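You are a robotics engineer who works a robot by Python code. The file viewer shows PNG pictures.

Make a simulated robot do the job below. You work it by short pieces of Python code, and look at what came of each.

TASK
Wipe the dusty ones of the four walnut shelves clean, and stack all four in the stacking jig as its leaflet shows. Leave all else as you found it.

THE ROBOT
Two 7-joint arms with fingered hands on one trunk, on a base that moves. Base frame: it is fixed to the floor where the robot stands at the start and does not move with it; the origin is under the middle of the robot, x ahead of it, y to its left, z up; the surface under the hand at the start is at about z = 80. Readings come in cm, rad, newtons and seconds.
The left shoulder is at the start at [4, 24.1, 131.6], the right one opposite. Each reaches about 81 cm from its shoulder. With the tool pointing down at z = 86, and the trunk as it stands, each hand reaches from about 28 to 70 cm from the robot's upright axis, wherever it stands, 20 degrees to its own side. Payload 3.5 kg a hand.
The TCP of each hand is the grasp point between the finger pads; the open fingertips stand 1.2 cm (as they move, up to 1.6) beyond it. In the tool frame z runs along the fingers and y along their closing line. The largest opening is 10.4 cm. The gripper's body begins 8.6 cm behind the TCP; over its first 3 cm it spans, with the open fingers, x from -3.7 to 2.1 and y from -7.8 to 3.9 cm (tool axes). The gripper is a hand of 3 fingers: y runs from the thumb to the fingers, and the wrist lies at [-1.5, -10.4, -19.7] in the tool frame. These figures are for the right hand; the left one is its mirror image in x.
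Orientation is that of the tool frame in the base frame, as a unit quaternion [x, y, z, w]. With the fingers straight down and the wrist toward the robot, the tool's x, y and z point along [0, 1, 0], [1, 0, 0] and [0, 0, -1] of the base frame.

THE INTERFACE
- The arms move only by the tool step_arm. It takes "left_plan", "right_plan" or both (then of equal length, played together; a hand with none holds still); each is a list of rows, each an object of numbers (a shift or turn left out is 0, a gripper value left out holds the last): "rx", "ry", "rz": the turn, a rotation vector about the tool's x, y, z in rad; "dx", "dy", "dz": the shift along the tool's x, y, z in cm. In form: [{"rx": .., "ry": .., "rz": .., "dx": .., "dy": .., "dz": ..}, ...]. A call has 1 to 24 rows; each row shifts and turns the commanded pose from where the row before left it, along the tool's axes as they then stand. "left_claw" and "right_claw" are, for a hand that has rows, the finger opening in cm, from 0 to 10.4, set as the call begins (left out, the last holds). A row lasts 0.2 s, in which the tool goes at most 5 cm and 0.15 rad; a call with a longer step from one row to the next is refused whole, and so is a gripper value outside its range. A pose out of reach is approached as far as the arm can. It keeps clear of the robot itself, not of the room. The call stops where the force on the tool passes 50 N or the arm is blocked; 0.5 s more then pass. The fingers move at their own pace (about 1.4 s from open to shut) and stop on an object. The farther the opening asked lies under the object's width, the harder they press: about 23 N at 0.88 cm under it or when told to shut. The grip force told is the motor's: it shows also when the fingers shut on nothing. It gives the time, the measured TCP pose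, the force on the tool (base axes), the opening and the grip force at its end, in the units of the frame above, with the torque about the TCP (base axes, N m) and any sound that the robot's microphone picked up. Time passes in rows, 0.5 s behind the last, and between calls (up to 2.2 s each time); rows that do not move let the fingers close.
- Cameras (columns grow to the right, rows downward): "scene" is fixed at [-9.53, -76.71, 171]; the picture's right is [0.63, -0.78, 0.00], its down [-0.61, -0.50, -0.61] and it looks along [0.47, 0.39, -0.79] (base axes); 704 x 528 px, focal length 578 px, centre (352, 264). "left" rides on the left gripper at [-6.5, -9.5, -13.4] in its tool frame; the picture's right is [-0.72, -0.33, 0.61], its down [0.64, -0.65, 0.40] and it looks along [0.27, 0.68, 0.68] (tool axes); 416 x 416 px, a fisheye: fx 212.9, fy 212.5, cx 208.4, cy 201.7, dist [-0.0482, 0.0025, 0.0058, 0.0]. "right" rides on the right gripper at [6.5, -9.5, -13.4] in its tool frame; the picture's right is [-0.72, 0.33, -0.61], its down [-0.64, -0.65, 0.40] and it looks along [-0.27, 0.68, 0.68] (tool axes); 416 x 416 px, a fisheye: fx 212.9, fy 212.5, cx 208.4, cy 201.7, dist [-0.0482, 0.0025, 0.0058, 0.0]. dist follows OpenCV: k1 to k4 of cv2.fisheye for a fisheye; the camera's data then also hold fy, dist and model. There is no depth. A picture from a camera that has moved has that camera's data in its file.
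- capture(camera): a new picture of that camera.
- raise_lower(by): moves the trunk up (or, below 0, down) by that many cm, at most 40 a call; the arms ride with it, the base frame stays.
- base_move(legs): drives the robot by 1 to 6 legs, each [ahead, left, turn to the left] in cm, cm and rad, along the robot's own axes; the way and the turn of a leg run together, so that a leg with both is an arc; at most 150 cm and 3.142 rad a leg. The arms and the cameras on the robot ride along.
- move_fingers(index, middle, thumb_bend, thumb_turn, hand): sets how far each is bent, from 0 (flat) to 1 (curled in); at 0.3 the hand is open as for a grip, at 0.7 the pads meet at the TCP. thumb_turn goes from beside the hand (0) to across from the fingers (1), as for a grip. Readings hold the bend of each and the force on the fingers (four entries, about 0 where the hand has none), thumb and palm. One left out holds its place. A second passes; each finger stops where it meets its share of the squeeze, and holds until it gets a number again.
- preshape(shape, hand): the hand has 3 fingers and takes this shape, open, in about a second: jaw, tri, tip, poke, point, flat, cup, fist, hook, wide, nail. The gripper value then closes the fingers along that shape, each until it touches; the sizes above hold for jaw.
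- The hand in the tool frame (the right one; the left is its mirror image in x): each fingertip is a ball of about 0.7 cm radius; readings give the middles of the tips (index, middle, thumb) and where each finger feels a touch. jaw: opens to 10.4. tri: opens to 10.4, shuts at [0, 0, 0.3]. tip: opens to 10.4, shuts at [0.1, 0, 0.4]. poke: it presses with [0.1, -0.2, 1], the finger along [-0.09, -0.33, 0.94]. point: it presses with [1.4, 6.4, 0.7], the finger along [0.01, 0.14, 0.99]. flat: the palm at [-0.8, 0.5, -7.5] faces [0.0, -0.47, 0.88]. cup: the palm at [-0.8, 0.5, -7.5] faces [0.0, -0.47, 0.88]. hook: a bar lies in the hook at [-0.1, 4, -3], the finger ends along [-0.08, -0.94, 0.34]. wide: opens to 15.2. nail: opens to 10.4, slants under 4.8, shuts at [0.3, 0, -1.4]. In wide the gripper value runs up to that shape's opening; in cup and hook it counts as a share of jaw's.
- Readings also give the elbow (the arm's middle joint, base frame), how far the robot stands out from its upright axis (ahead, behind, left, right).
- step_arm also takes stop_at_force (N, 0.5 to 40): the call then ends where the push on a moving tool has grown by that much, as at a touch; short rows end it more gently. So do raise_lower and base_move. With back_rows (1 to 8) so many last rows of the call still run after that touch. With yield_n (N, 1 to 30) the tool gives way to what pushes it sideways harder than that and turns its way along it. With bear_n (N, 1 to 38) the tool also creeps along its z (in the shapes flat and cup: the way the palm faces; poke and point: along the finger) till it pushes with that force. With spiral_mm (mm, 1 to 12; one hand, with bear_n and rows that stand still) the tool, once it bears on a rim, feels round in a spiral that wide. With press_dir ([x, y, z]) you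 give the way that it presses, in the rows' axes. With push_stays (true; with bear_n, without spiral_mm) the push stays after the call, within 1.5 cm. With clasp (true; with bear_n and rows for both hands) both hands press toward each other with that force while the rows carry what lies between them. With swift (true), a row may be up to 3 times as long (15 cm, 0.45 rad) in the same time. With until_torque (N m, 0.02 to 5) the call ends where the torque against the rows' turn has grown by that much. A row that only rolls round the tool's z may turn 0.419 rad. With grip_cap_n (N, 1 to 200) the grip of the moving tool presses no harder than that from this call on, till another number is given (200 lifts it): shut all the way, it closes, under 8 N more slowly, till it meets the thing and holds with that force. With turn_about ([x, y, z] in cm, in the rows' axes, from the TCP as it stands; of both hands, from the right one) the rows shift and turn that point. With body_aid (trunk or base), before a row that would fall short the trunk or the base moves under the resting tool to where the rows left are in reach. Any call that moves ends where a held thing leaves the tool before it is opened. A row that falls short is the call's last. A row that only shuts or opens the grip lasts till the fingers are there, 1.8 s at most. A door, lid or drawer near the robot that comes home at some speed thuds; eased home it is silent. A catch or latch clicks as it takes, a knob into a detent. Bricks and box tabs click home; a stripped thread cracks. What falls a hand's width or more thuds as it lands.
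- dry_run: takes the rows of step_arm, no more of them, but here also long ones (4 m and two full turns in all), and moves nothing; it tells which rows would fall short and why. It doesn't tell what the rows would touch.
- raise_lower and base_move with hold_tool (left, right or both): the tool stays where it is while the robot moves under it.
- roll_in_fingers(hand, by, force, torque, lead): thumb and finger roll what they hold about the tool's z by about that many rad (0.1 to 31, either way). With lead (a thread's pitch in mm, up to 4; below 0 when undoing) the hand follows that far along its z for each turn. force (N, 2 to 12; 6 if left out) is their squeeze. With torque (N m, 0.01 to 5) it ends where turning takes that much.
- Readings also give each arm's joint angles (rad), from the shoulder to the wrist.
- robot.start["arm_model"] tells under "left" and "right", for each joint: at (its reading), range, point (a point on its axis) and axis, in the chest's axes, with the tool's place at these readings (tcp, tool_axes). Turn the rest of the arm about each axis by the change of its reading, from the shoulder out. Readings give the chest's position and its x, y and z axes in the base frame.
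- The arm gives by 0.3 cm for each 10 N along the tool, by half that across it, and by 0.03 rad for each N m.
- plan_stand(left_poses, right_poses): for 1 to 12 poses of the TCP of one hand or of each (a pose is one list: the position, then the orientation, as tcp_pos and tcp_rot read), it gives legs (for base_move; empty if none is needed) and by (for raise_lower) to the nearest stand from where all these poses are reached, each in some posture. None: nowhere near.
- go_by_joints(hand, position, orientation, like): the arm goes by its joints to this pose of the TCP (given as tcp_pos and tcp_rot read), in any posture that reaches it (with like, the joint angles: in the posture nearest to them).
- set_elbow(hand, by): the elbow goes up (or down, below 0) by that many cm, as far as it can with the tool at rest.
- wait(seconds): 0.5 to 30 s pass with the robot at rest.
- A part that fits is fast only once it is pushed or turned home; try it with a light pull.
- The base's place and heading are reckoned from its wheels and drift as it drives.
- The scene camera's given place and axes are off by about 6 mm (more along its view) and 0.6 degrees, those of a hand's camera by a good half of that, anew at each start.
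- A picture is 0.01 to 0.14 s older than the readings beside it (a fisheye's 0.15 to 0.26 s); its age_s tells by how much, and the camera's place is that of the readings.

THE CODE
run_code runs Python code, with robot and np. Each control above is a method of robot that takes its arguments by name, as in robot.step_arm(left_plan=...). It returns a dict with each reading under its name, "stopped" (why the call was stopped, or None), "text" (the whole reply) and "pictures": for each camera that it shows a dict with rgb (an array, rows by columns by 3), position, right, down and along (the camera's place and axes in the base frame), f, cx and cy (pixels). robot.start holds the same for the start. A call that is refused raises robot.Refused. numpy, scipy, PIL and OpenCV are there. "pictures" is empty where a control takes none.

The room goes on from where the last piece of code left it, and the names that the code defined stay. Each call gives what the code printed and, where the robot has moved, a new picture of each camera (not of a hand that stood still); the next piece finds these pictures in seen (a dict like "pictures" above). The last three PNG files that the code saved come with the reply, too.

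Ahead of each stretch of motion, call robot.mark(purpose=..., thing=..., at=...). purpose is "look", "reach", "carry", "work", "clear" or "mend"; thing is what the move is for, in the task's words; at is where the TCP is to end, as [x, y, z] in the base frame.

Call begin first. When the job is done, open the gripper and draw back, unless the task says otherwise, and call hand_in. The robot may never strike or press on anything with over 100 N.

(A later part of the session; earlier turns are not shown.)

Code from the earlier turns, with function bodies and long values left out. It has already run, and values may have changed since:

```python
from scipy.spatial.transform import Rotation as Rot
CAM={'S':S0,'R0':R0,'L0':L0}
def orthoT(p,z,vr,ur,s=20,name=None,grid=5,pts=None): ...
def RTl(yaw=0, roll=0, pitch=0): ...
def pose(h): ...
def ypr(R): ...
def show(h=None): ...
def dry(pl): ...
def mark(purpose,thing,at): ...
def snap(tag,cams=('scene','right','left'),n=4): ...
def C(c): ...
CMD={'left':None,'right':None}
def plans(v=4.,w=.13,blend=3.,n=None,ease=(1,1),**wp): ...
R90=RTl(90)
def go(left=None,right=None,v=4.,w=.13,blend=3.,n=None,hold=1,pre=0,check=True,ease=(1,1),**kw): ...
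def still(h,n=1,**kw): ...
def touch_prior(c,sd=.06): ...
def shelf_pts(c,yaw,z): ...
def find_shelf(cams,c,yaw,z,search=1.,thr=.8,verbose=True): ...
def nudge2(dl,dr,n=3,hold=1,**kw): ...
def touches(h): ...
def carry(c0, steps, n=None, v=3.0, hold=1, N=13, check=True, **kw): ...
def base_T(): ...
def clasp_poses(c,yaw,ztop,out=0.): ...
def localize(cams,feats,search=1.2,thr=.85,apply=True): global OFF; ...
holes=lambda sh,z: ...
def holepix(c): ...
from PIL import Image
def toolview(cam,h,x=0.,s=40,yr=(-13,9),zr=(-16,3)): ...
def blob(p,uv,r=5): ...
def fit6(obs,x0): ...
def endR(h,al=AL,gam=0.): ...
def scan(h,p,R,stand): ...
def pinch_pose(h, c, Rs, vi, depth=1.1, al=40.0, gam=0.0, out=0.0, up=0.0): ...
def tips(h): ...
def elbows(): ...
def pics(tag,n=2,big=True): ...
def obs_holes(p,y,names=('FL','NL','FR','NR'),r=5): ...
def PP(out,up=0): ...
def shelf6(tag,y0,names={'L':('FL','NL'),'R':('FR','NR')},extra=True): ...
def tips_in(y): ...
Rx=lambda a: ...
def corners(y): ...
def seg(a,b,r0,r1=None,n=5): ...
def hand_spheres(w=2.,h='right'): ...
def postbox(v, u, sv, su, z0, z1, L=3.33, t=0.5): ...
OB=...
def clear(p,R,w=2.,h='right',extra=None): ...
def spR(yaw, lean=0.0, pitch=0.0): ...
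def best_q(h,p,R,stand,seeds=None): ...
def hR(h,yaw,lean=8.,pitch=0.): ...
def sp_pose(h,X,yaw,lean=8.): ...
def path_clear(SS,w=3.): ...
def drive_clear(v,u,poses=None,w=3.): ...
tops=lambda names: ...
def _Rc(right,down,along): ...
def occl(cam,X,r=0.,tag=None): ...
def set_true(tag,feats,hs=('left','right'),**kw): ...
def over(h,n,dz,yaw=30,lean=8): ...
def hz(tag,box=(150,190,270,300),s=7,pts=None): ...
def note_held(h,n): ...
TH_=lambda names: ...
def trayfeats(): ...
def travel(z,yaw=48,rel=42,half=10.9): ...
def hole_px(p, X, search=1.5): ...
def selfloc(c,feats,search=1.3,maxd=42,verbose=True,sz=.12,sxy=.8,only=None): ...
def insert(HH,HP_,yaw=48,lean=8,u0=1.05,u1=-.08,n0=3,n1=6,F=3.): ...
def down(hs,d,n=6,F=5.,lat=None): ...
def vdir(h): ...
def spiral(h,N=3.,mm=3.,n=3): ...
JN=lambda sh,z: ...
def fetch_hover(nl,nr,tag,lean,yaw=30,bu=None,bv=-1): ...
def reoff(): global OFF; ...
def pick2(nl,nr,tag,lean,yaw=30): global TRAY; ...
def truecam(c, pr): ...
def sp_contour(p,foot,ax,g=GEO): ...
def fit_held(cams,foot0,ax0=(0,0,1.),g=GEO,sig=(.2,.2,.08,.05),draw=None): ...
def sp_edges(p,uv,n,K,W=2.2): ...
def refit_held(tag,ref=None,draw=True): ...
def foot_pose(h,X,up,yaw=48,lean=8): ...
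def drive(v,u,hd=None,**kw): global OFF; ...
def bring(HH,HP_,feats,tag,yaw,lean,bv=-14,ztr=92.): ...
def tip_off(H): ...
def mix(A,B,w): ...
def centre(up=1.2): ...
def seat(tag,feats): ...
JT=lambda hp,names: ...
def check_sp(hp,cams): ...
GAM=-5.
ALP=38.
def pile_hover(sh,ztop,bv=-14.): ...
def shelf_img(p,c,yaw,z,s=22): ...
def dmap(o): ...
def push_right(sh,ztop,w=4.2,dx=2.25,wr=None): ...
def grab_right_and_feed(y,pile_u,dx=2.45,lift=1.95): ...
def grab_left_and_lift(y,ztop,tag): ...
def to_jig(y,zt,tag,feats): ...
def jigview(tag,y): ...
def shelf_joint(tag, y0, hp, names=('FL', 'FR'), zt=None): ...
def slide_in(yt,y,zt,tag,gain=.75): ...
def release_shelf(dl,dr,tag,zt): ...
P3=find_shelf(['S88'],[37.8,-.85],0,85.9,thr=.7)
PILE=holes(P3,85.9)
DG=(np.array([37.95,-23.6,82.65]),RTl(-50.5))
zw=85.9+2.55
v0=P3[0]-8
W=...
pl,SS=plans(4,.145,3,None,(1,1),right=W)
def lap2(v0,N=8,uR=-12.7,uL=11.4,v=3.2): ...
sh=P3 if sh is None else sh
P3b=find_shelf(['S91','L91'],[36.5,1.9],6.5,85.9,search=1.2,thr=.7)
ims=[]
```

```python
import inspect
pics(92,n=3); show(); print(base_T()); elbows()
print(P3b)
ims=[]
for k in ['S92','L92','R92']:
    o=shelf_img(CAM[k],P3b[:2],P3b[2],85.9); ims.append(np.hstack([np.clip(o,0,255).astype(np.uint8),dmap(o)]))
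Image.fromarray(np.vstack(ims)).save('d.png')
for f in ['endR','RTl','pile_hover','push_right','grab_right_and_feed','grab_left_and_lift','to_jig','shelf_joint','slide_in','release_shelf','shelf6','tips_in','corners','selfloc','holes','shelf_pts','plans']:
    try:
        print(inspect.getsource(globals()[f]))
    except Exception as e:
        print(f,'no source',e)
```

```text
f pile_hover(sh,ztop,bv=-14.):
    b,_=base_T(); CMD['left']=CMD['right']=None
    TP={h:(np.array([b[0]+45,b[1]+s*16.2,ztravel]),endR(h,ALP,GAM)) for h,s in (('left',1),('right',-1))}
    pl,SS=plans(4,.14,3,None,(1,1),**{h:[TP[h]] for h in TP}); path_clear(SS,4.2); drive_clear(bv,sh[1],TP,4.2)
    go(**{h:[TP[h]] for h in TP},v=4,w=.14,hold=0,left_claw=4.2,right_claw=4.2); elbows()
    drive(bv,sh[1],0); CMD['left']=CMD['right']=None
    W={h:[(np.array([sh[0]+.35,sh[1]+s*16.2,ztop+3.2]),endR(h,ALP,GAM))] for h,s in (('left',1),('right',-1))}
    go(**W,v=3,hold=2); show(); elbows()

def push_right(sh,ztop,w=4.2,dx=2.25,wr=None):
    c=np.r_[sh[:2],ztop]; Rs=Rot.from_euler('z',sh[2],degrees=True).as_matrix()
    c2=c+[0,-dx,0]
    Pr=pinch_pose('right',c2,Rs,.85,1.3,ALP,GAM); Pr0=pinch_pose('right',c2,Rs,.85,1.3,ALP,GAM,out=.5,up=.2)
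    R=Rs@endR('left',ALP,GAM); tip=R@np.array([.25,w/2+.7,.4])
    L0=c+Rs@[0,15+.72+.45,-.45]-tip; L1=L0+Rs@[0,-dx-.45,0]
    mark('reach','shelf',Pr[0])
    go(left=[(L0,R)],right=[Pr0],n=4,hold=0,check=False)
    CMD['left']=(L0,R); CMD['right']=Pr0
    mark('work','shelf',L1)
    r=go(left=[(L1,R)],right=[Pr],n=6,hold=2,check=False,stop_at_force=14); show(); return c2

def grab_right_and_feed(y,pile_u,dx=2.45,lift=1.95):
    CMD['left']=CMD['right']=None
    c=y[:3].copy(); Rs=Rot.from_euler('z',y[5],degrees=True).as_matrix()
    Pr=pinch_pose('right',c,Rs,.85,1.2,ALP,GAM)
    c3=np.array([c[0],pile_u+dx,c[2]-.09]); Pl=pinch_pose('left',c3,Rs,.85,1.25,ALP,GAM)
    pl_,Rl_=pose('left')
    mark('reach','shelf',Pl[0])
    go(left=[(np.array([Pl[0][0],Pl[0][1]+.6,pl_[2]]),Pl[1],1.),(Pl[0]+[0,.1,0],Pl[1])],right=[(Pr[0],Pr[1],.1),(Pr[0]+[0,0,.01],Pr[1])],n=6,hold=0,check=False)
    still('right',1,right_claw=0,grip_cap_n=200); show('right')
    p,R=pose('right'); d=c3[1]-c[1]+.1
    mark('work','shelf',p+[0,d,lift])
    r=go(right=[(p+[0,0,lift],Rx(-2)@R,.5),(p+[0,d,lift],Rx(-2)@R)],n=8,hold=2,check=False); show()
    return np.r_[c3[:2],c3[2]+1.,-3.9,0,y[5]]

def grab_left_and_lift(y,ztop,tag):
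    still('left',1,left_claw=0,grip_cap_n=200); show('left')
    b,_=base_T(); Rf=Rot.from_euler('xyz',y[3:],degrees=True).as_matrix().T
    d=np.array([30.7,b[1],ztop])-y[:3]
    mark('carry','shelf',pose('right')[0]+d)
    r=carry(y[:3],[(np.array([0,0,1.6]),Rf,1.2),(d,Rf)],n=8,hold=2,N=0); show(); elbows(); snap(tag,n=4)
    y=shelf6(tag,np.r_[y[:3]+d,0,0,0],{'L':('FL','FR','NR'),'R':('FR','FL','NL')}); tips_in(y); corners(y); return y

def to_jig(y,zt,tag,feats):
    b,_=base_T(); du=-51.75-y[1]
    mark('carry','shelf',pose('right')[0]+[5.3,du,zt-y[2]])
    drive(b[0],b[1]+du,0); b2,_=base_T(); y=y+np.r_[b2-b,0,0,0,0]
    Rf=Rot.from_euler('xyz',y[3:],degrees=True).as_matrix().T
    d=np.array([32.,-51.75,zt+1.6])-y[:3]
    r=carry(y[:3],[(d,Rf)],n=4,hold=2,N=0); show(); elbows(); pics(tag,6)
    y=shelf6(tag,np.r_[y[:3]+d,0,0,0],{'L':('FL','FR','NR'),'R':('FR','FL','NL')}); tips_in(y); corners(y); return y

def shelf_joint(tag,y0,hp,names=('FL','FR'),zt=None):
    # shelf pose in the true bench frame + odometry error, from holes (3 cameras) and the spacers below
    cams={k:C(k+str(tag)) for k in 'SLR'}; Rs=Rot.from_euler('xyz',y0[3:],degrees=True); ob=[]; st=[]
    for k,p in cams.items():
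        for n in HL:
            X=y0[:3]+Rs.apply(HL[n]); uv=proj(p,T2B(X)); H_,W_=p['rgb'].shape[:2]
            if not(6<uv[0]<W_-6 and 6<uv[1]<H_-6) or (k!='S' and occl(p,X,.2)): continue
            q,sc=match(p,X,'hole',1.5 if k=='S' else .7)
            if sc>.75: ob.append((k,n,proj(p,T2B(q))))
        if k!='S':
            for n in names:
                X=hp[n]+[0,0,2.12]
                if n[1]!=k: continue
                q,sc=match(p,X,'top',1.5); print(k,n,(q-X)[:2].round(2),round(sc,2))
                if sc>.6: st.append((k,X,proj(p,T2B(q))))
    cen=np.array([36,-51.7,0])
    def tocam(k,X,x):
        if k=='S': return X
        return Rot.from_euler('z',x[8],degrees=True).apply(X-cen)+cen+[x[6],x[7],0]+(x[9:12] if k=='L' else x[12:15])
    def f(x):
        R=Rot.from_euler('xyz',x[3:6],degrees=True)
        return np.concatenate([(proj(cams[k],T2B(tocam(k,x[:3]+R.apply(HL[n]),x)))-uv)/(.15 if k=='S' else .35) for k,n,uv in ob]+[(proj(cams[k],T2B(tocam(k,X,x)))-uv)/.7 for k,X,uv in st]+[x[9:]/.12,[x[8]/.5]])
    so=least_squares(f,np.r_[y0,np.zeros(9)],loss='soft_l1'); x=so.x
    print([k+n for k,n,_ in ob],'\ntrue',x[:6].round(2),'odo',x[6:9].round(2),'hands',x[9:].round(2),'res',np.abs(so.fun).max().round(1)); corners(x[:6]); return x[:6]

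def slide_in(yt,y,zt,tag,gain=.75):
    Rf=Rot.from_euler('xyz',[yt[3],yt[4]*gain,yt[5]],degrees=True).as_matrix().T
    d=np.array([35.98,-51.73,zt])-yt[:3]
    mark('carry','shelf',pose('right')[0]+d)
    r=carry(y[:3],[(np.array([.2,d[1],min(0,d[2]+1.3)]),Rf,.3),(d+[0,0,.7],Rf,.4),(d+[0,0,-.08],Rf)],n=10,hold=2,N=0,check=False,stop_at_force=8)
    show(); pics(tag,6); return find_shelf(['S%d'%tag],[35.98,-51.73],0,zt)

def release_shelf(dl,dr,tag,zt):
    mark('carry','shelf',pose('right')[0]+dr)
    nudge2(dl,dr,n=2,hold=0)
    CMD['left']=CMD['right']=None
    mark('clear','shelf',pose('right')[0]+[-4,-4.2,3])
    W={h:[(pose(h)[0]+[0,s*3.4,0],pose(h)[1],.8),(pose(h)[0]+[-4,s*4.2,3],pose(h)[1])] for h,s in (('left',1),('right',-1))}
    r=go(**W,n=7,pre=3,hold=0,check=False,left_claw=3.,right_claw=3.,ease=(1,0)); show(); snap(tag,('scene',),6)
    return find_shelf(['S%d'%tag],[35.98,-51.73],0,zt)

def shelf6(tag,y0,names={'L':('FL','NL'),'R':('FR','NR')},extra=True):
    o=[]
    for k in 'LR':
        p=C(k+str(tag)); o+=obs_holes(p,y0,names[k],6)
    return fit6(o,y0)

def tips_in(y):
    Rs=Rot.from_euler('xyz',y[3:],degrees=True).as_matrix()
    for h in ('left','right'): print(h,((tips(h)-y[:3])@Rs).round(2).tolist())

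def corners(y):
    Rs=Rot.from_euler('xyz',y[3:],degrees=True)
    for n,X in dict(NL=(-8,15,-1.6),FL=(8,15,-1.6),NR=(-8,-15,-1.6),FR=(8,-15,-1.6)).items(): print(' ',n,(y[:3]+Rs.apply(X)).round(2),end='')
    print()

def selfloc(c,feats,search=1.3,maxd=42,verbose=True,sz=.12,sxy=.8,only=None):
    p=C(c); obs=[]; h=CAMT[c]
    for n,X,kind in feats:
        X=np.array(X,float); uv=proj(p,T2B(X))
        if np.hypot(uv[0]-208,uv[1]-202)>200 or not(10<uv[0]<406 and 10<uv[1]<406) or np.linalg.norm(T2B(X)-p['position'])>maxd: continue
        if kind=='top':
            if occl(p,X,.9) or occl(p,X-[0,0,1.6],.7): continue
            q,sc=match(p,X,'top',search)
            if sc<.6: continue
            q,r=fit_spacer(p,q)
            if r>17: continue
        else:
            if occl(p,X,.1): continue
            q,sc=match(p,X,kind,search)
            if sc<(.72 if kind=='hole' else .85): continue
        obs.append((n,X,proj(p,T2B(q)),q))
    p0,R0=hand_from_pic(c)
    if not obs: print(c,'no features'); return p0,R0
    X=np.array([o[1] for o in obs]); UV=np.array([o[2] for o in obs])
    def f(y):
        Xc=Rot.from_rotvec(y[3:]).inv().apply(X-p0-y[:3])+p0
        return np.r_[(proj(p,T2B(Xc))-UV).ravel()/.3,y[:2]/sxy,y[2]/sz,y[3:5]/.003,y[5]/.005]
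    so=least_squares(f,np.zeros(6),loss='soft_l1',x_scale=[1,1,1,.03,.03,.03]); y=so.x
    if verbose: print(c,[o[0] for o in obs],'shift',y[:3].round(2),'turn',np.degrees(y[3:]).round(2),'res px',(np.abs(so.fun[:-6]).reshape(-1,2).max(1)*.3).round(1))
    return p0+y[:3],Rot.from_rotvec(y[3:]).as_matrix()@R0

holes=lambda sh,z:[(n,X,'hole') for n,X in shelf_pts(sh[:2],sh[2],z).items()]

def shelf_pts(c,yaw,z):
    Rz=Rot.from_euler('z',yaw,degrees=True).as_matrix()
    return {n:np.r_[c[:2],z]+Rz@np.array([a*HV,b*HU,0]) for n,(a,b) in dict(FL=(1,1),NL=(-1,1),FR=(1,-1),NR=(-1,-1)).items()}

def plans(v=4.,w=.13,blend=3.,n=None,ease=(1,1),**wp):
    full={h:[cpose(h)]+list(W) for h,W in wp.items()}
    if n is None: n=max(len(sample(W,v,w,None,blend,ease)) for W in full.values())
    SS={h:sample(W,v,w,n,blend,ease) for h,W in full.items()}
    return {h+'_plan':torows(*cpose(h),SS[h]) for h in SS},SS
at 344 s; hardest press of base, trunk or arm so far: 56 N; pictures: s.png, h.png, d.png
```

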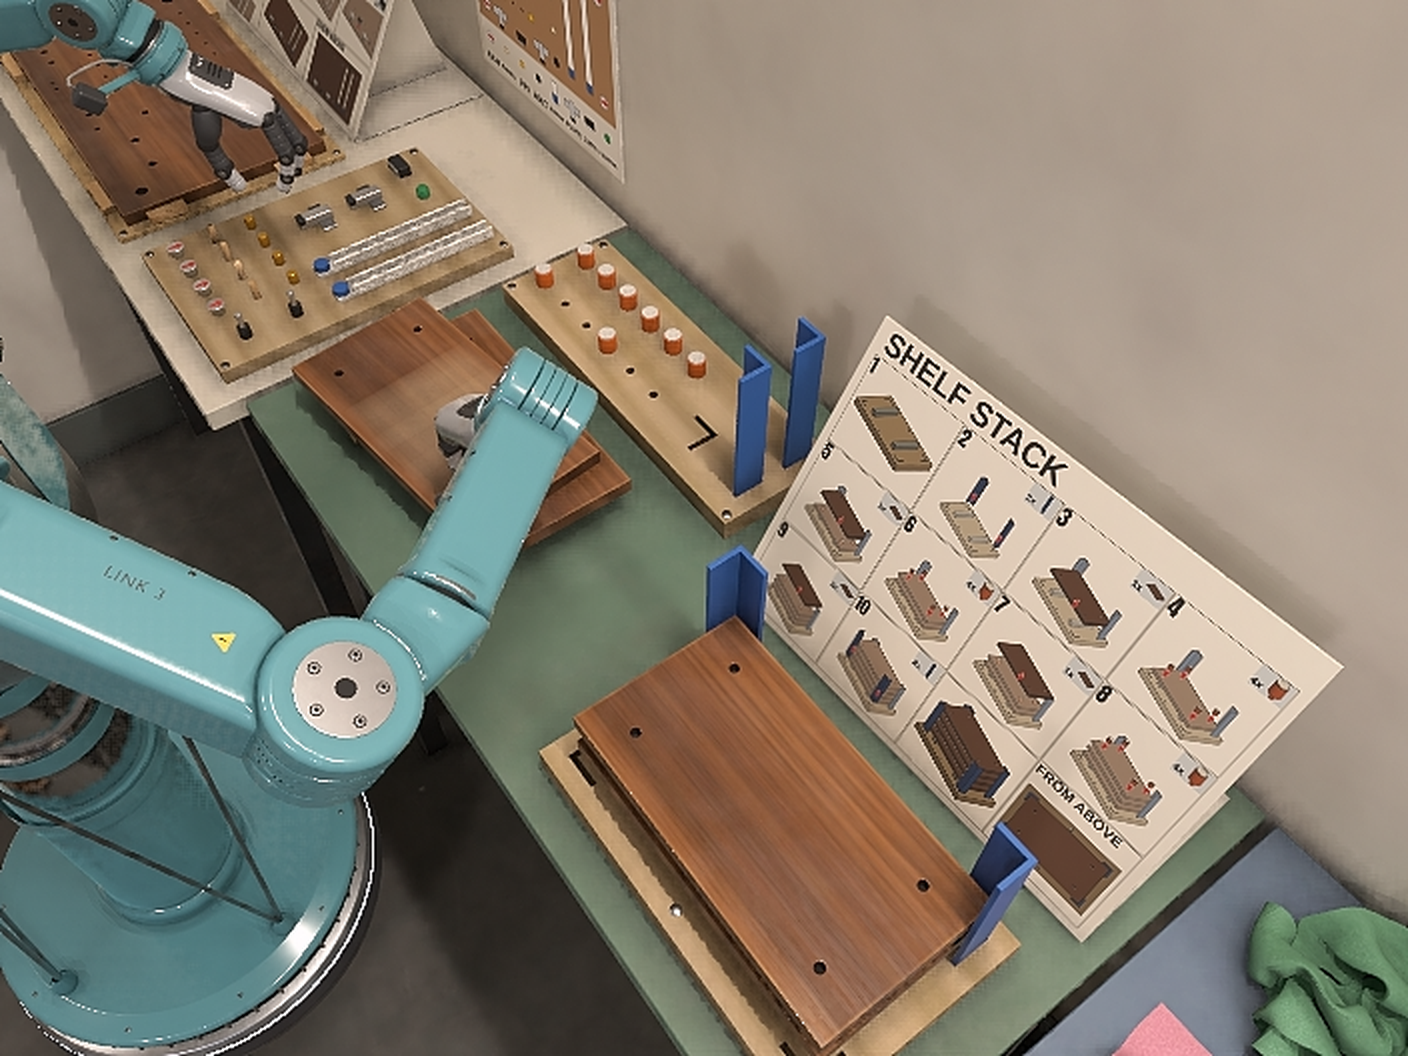

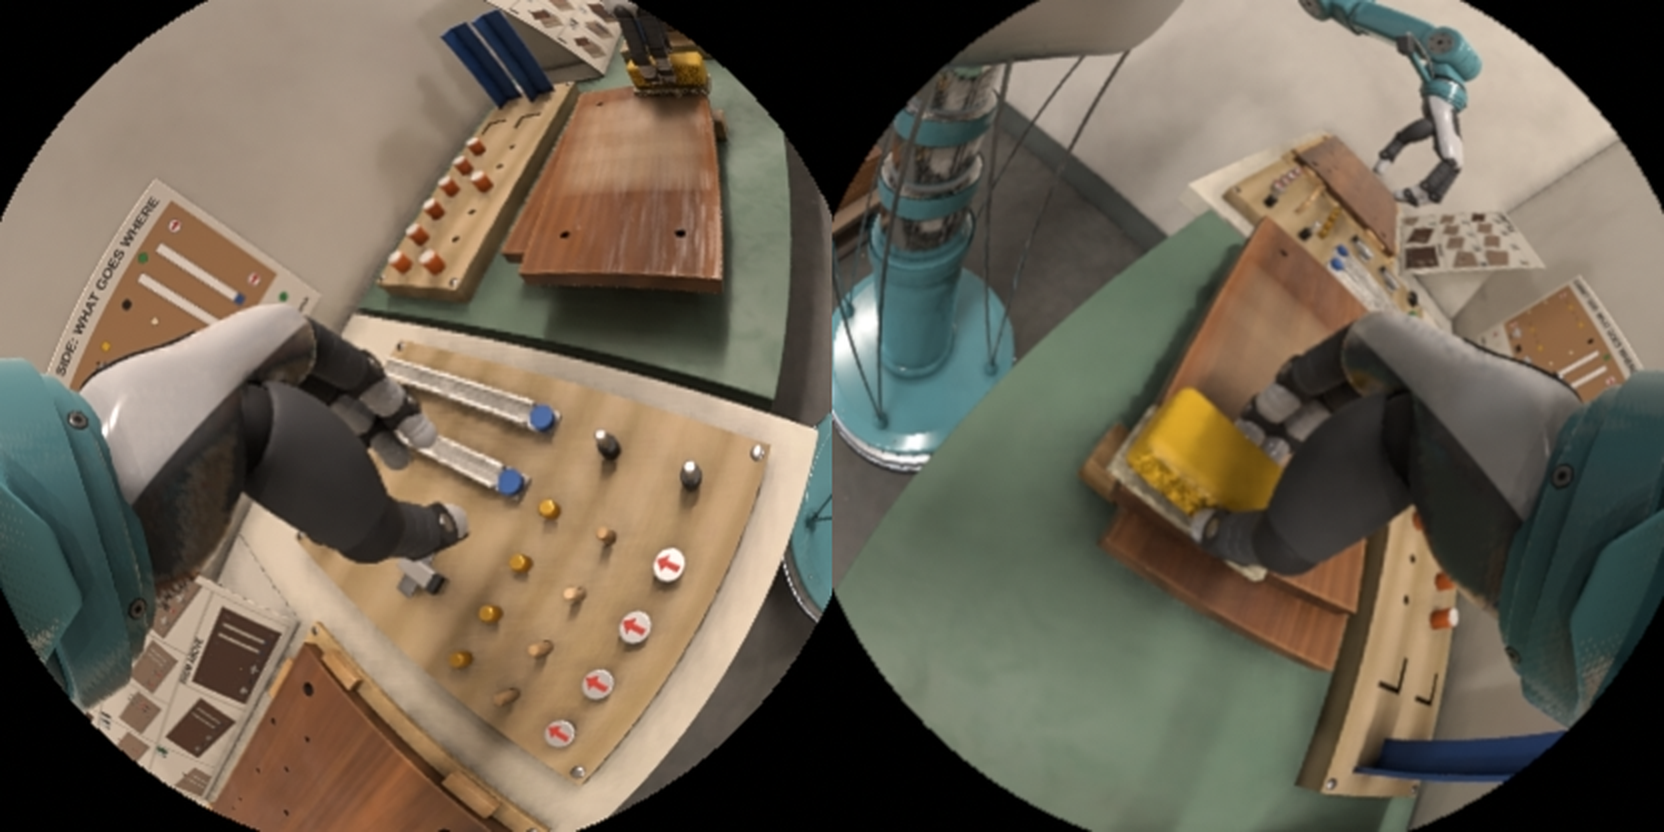

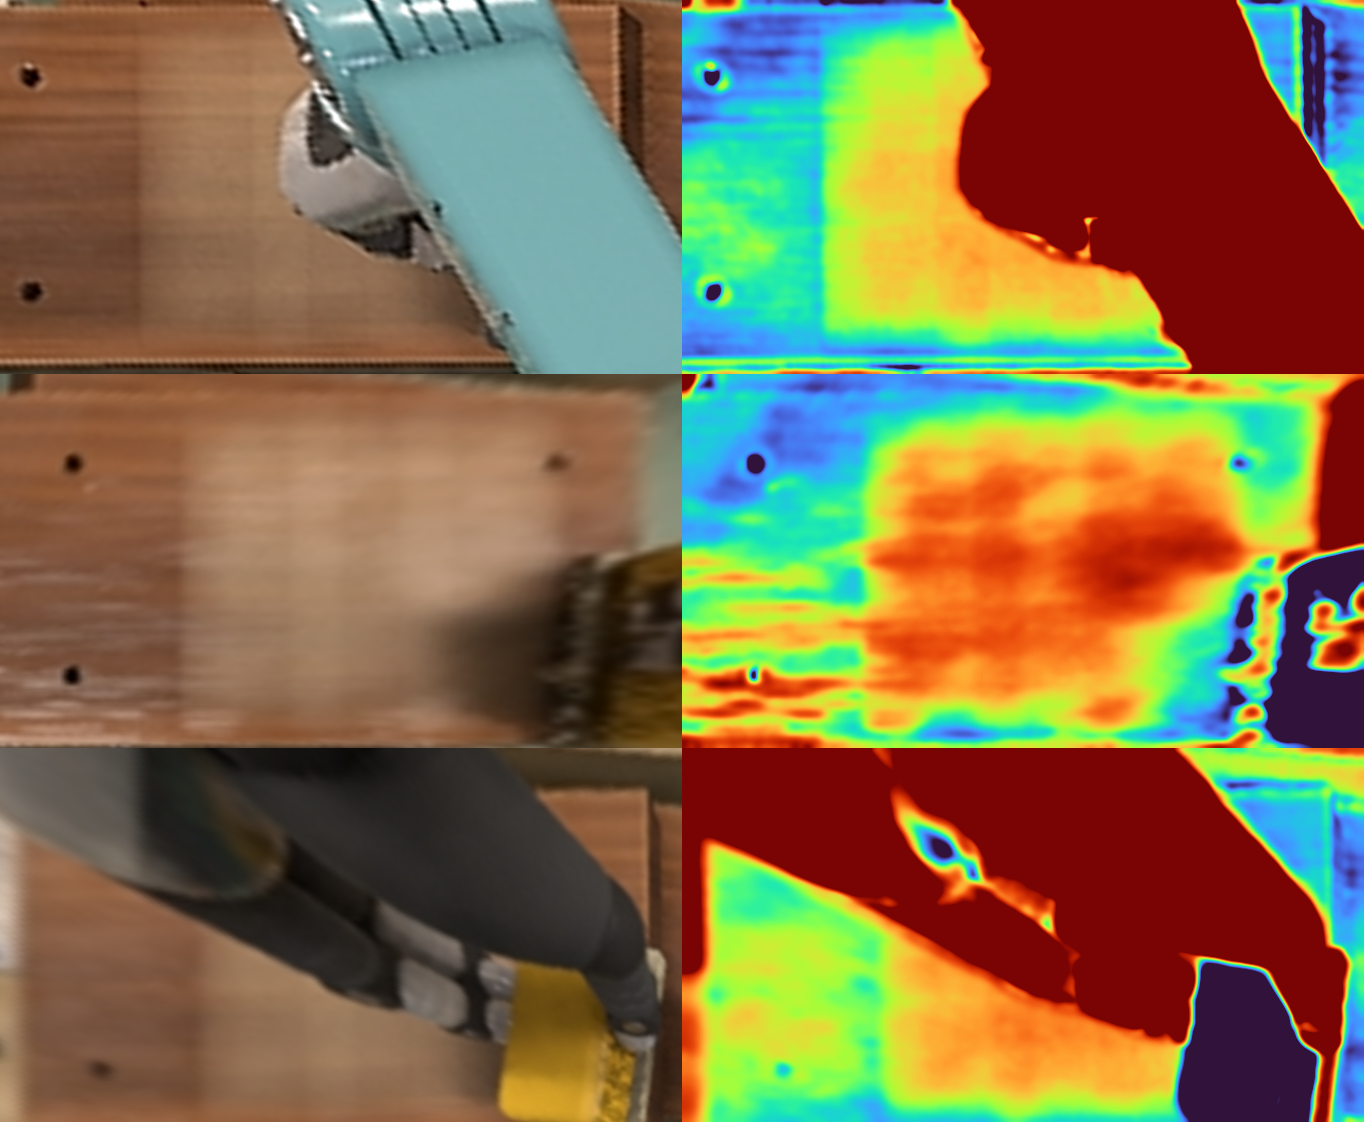

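```python
show(); print(base_T()); elbows()
ims=[]
for k in ['S92','L92']:
    o=shelf_img(C(k),P3b[:2],P3b[2],85.9); ims.append(np.hstack([np.clip(o,0,255).astype(np.uint8),dmap(o)]))
Image.fromarray(np.vstack(ims)).save('d.png')
```

```text
left [34.65 34.44 94.56] ypr [-29.9   0.   -0.1] F [-0.   0.2  0.2] Tq [0.01, 0.03, -0.01] open 3.03 grip 0.1 ff [0.0, 0.0, 0.1, 0.1, 0.1, 0.0]
    q [0.489, 1.063, -0.499, 2.117, 1.0, -1.131, 0.225] elbow [  4.   57.2 110.1]
right [ 33.94 -12.15  88.74] ypr [90.1 -0.4  0.4] F [-0.5  3.   6.9] Tq [0.04, -0.01, 0.01] open 3.19 grip 23.5 ff [14.7, 7.2, 0.0, 0.1, 18.3, 0.0]
    q [0.89, 0.867, -0.995, 1.674, 1.637, -1.171, -1.028] elbow [ 12.1 -38.  110.1]
    stopped: None t 343.5 ['right_touch: [[0.6, 1.87, 0.32], [-1.0, 1.85, 0.44], [0.02, -1.8, 0.18]]']
(array([-9.80853062,  7.29252173]), np.float64(-0.00937308816227971))
elbows rel. base [array([ 14.,  50., 110.]), array([ 22., -45., 110.])] ['hardest press of base, trunk or arm so far: 56 N']
at 344 s; hardest press of base, trunk or arm so far: 56 N; pictures: d.png
```

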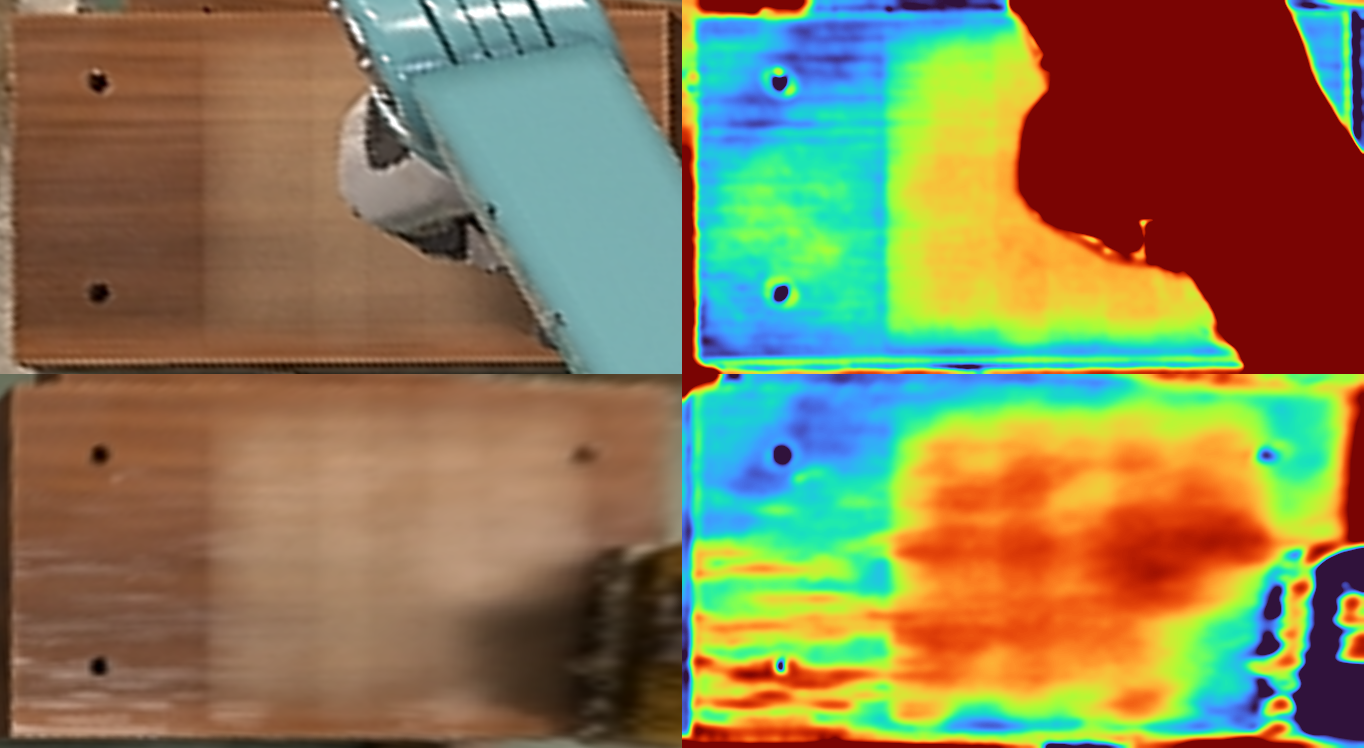

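```python
c3=np.r_[P3b[:2],85.9]; Rs3=Rot.from_euler('z',P3b[2],degrees=True).as_matrix()
PILE=holes(P3b,85.9)
# shelf 4 corners in shelf 3's frame
P4=np.array([39.6,-.8,0.])
for n,X in dict(NL=(-8,15),FL=(8,15),NR=(-8,-15),FR=(8,-15)).items():
    print(n,((np.r_[P4[:2]+X,0]-np.r_[c3[:2],0])@Rs3).round(2))
for vi in (.85,-1,-3):
    Pl=pinch_pose('left',c3,Rs3,vi,1.25,ALP,GAM)
    print(vi,Pl[0].round(2),ypr(Pl[1]).round(1))
    for uL in (5,6.5,8):
        for vv in (-3.8,3.8):
            pr_=c3+Rs3@[vv,uL,2.84]; 
            A=hand_spheres(1.6,'left'); B=hand_spheres(3.2,'right'); XA=A[:,:3]@Pl[1].T+Pl[0]; XB=B[:,:3]@(Rs3@R90).T+pr_
            print('   ',uL,vv,(np.linalg.norm(XA[:,None]-XB[None],axis=2)-A[:,3:]-B[:,3]).min().round(2),end='')
    print()
Image.fromarray(np.clip(orthoT(C('S92'),84.3,(22,56),(-22,30),20) if False else CAM['S92']['rgb'],0,255).astype(np.uint8)).save('d.png')
```

```text
NL [-3.75 12.96  0.  ]
FL [12.15 11.18  0.  ]
NR [ -7.08 -16.86   0.  ]
FR [  8.82 -18.63   0.  ]
0.85 [35.51 14.65 85.31] [ 91.4   0.  -52. ]
    5 -3.8 3.77    5 3.8 3.91    6.5 -3.8 2.66    6.5 3.8 2.77    8 -3.8 1.76    8 3.8 1.62
-1 [33.67 14.45 85.31] [ 91.4   0.  -52. ]
    5 -3.8 3.07    5 3.8 5.05    6.5 -3.8 1.73    6.5 3.8 3.88    8 -3.8 0.48    8 3.8 2.8
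-3 [31.68 14.23 85.31] [ 91.4   0.  -52. ]
    5 -3.8 3.02    5 3.8 6.31    6.5 -3.8 1.66    6.5 3.8 5.27    8 -3.8 0.36    8 3.8 4.41
at 344 s; hardest press of base, trunk or arm so far: 56 N; pictures: d.png
```

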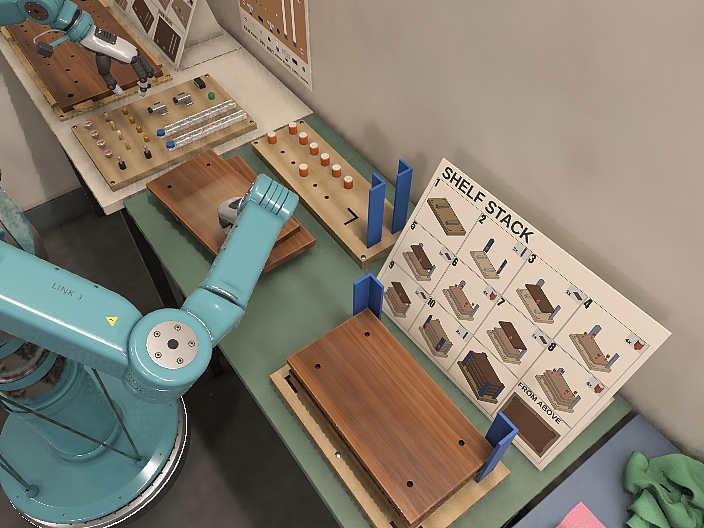

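```python
CMD['left']=CMD['right']=None
set_true(92,PILE+trayfeats(),hs=('left',))
Pl=pinch_pose('left',c3,Rs3,.85,1.2,ALP,GAM); P0=pinch_pose('left',c3,Rs3,.85,1.2,ALP,GAM,out=3.0,up=.6)
W=[(P0[0]+[0,2.5,3.5],P0[1],2.),(P0[0],P0[1])]
pl,SS=plans(4,.14,3,None,(1,1),left=W); print(len(SS['left']),dry(pl))
for p,R in SS['left'][::2]+[SS['left'][-1]]:
    S=hand_spheres(4.2,'left'); X=S[:,:3]@R.T+p; m=X[:,1]>21; print(p.round(1),'lowest over the left table',(X[m,2]-S[m,3]).min().round(1))
print(dry(plans(4,.14,3,None,(1,1),left=W+[Pl])[0]))
```

```text
L92 ['FL', 'NL'] shift [-0.04 -0.   -0.  ] turn [-0.    0.02  0.04] res px [0.1 0.1]
    left [34.62 34.34 94.61] [-29.9   0.   -0.2]
19 every row is in reach
left fingertips at the last pose, as now bent (base frame): [[38.7, 10.5, 83.8], [37.1, 10.9, 83.8], [37.5, 7.9, 87.5]]
[34.6 34.  94.5] lowest over the left table 93.3
[34.7 32.4 93.9] lowest over the left table 92.4
[34.8 30.6 93.2] lowest over the left table 91.3
[34.8 28.9 92.6] lowest over the left table 90.3
[34.9 27.1 91.9] lowest over the left table 89.3
[35.  25.3 91.3] lowest over the left table 88.4
[35.  23.6 90.7] lowest over the left table 87.6
[35.1 21.8 90. ] lowest over the left table 86.8
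[35.2 20.2 89. ] lowest over the left table 85.7
[35.2 17.7 85.9] lowest over the left table 83.1
[35.2 17.7 85.9] lowest over the left table 83.1
every row is in reach
left fingertips at the last pose, as now bent (base frame): [[38.3, 7.5, 83.2], [36.7, 7.9, 83.2], [37.1, 4.9, 86.9]]
at 344 s; hardest press of base, trunk or arm so far: 56 N; pictures: scene
```

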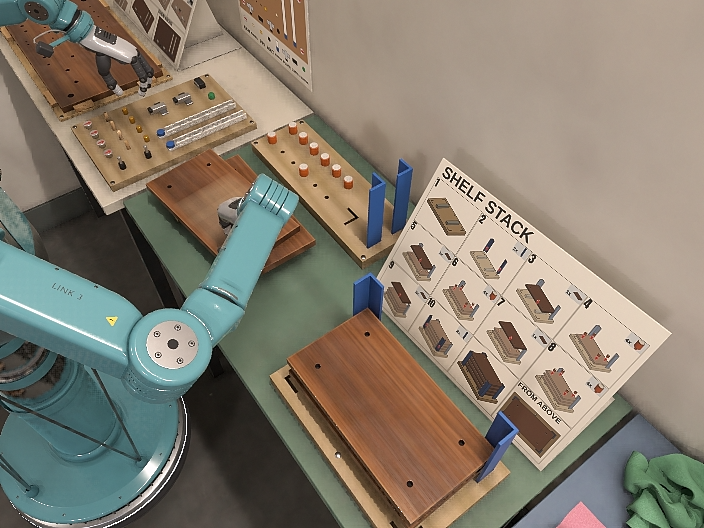

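```python
a=orthoT(C('S92'),82.0,(20,60),(10,40),18); b=orthoT(C('L92'),82.0,(20,60),(10,40),18); Image.fromarray(np.clip(np.hstack([a,b]),0,255).astype(np.uint8)).save('d.png')
```

```text
at 344 s; hardest press of base, trunk or arm so far: 56 N; pictures: d.png
```

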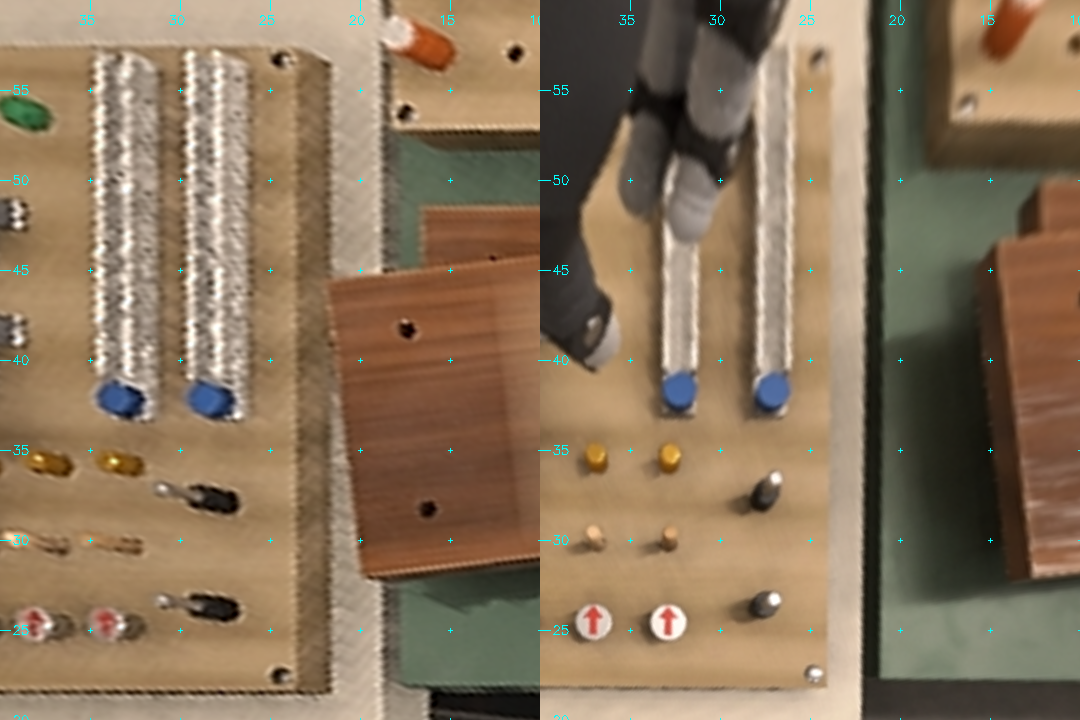

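```python
OB['lt']=[(np.array([22,23.5,80.]),np.array([57,50,82.2])),(np.array([25,26.6,80.]),np.array([33.3,40,85.5])),(np.array([33,26,80.]),np.array([57,40,84.]))]
P0=pinch_pose('left',c3,Rs3,.85,1.2,ALP,GAM,out=2.4,up=.3)
W=[(P0[0]+[0,2.5,4.2],P0[1],2.),(P0[0],P0[1])]
pl,SS=plans(4,.14,3,None,(1,1),left=W); path_clear(SS,4.2)
mark('reach','shelf',Pl[0])
go(left=W,v=4,w=.14,hold=2,left_claw=4.2); show(); elbows(); pics(93,3)
set_true(93,PILE+trayfeats(),hs=('left',)); print(P0[0].round(2))
```

```text
left min clearance (1.49, 'lt') row 19 [35.2 17.1 85.6]
left [35.14 17.06 85.63] ypr [ 91.1   0.1 -52.1] F [ 0.4  1.2 -0.1] Tq [-0.01, 0.0, 0.0] open 3.95 grip 0.0 ff [0.0, 0.1, 0.1, 0.0, 0.0, 0.0]
    q [0.607, 0.426, -0.663, 1.721, 0.852, -1.674, 2.327] elbow [ 11.6  42.  100.6]
right [ 33.92 -12.19  88.74] ypr [90.1 -0.3  0.3] F [0.5 3.2 6.7] Tq [0.02, -0.01, -0.03] open 3.19 grip 22.8 ff [14.2, 6.8, 0.0, 0.0, 18.3, 0.1]
    q [0.892, 0.867, -0.995, 1.674, 1.635, -1.171, -1.025] elbow [ 12.4 -38.1 110.4]
    stopped: None t 348.0 ['right_touch: [[0.51, 1.87, 0.37], [-0.98, 1.74, 0.37], [-0.06, -1.77, 0.2]]']
elbows rel. base [array([ 21.,  35., 101.]), array([ 22., -45., 110.])] ['hardest press of base, trunk or arm so far: 56 N']
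L93 ['FL', 'NL', 'NR', 'hN1', 'hN2'] shift [ 0.08 -0.05  0.06] turn [ 0.06 -0.03  0.03] res px [0.2 0.7 1.3 0.1 0.2]
    left [35.27 17.01 85.74] [ 91.2  -0.1 -52. ]
[35.24 17.09 85.61]
at 348 s; hardest press of base, trunk or arm so far: 56 N; pictures: scene, left, s.png, h.png
```

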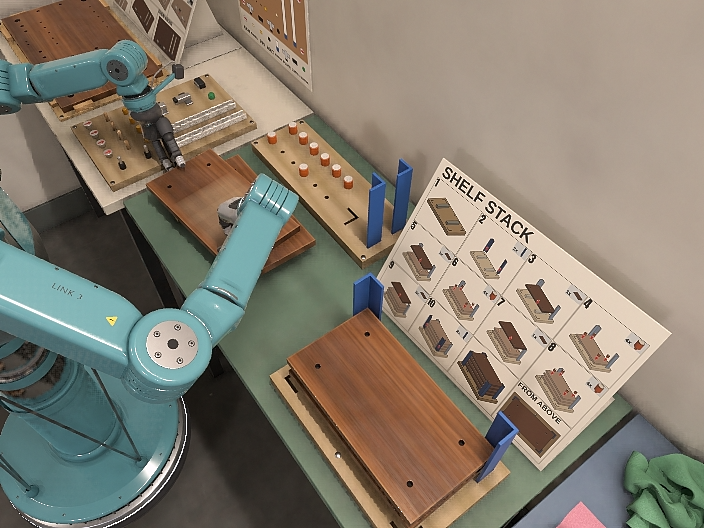

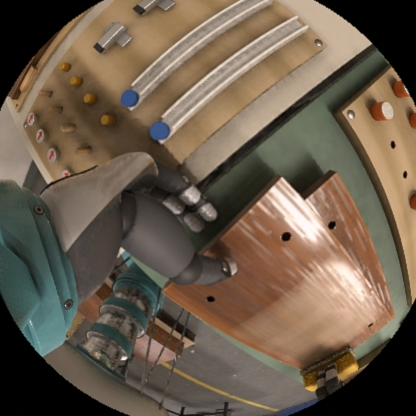

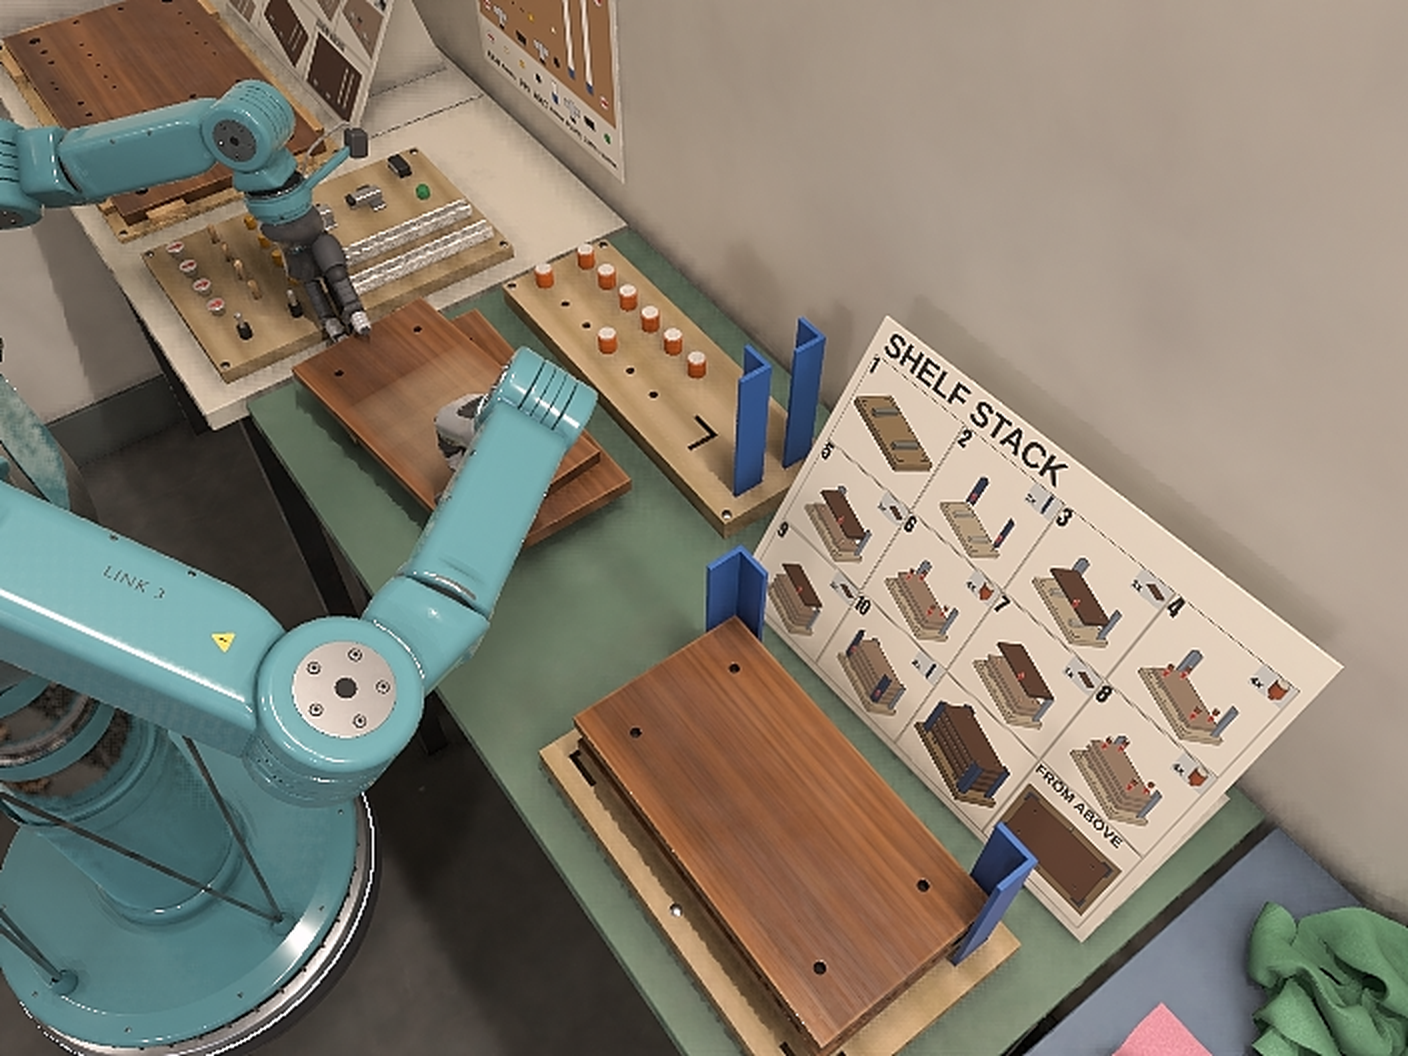

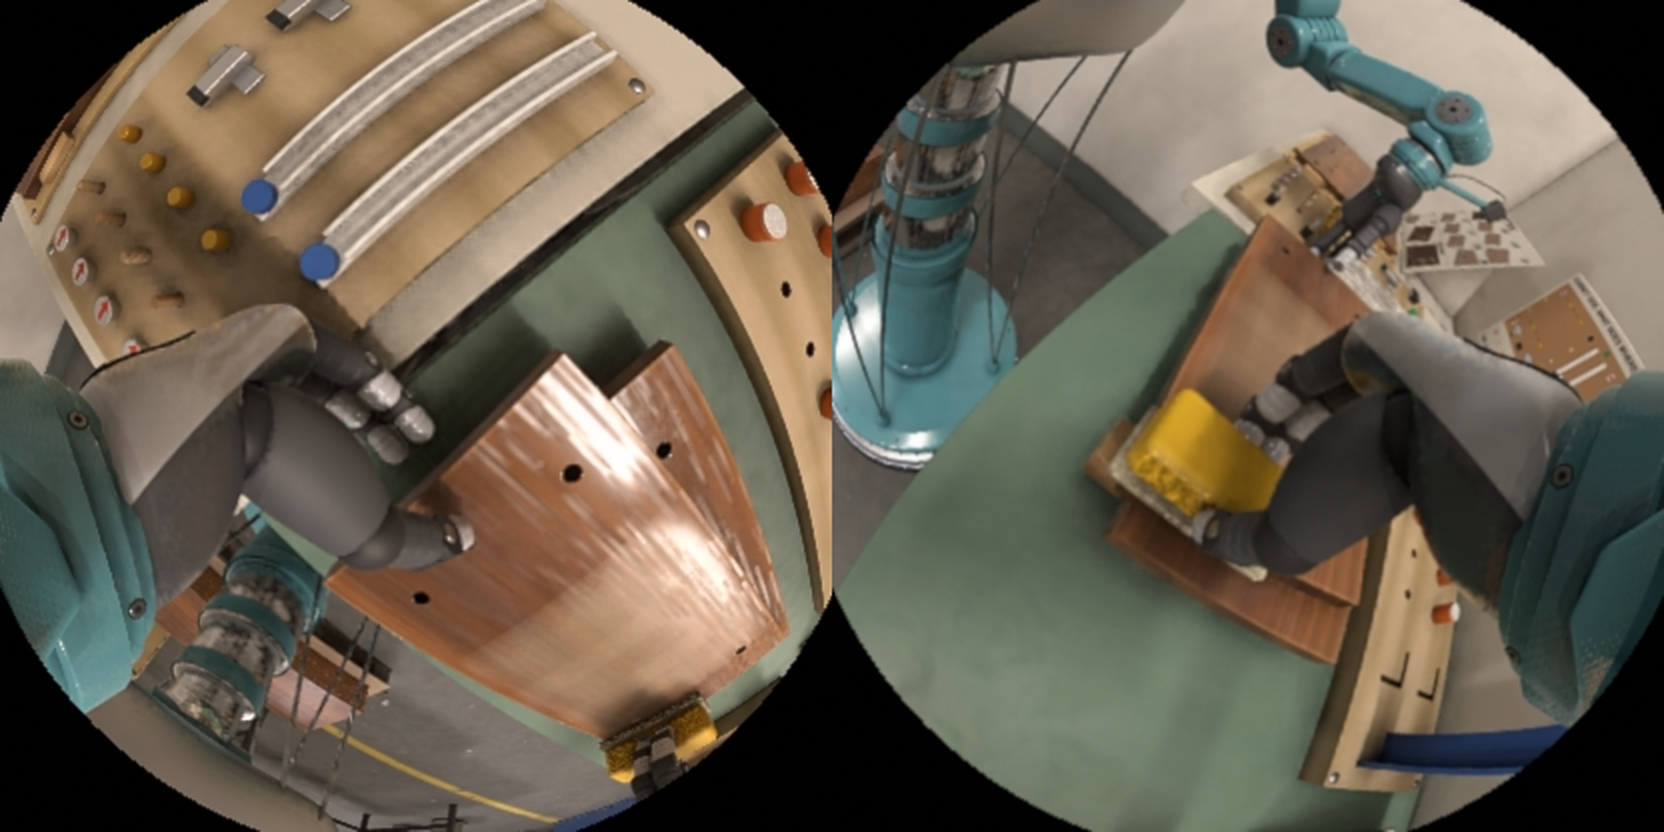

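```python
go(left=[Pl],n=4,hold=0,check=False)
still('left',2,left_claw=0,grip_cap_n=200); show()
z=pose('right')[0][2]; CMD['right']=None
def lane(vv,uu): return np.r_[(c3+Rs3@[vv,uu,0])[:2],z]
Rw=Rs3@R90
W=[(lane(-3.8,-9),Rw,1.2),(lane(-3.8,6.5),Rw,1.2),(lane(3.8,6.5),Rw,1.2),(lane(3.8,-13),Rw)]
mark('work','shelf',W[-1][0])
go(right=W,v=3.2,bear_n=9,hold=0); show(); elbows(); pics(94,3)
y=find_shelf(['S94','L94'],P3b[:2],P3b[2],85.9)
ims=[]
for k in ['S94','L94']:
    o=shelf_img(C(k),y[:2],y[2],85.9); ims.append(np.hstack([np.clip(o,0,255).astype(np.uint8),dmap(o)]))
Image.fromarray(np.vstack(ims)).save('d.png')
```

```text
left [35.36 14.68 85.15] ypr [ 91.7   0.1 -52.9] F [ 0.7  2.8 -0.3] Tq [-0.46, 0.12, 0.03] open 1.46 grip 22.6 ff [18.0, 7.5, 0.0, 0.0, 22.7, 0.1]
    q [0.616, 0.368, -0.686, 1.682, 0.82, -1.656, 2.349] elbow [11.8 40.5 99.9]
right [ 34.04 -12.39  88.72] ypr [90.1 -0.3  0.3] F [-1.3  0.9  7.1] Tq [0.05, -0.02, -0.04] open 3.2 grip 22.7 ff [13.7, 7.0, 0.1, 0.1, 19.2, 0.1]
    q [0.892, 0.869, -0.995, 1.674, 1.635, -1.171, -1.026] elbow [ 12.4 -38.1 110.4]
    stopped: None t 351.3 ['left_touch: [[-0.62, 1.69, -1.27], [1.02, 0.62, 0.09], [0.02, -1.6, 0.49]]', 'right_touch: [[0.66, 1.79, 0.26], [-1.13, 1.78, 0.28], [0.03, -1.88, 0.21]]']
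left [35.46 14.52 85.18] ypr [ 91.5   0.2 -53.1] F [ 0.3 -1.8  0.1] Tq [-0.5, 0.18, 0.09] open 1.38 grip 23.0 ff [18.0, 10.7, 0.0, 0.0, 25.5, 0.0]
    q [0.616, 0.367, -0.686, 1.681, 0.819, -1.655, 2.351] elbow [ 11.9  40.5 100.1]
right [ 41.9  -10.59  88.56] ypr [96.5  0.   0.2] F [-0.7  3.9  7.1] Tq [0.04, 0.02, -0.01] open 3.26 grip 23.8 ff [15.3, 6.5, 0.0, 0.1, 18.4, 0.1]
    q [1.042, 0.557, -0.942, 1.166, 1.614, -1.384, -1.306] elbow [ 18.4 -30.4 109.3]
    stopped: None t 355.3 ['left_touch: [[-0.6, 1.28, -0.63], [1.24, 0.82, 0.24], [0.01, -1.57, 0.47]]', 'right_touch: [[0.65, 1.93, 0.32], [-1.22, 1.84, 0.29], [0.06, -1.69, 0.23]]']
elbows rel. base [array([ 22.,  33., 100.]), array([ 28., -38., 109.])] ['hardest press of base, trunk or arm so far: 56 N']
   S94 FL [41.25 13.25] 0.97
   S94 NL [30.78 12.14] -1
   S94 FR [42.76 -8.66] -1
   S94 NR [33.54 -8.98] 0.46
   L94 FL [41.04 13.18] 0.93
   L94 NL [30.78 12.14] -1
   L94 FR [43.7  -8.12] 0.61
   L94 NR [33.22 -9.72] -1
Traceback (most recent call last):
  File "code161", line 12, in <module>
    o=shelf_img(C(k),y[:2],y[2],85.9); ims.append(np.hstack([np.clip(o,0,255).astype(np.uint8),dmap(o)]))
                     ~^^^^
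TypeError: 'NoneType' object is not subscriptable
at 355 s; hardest press of base, trunk or arm so far: 56 N; pictures: scene, right, left, s.png, h.png
```

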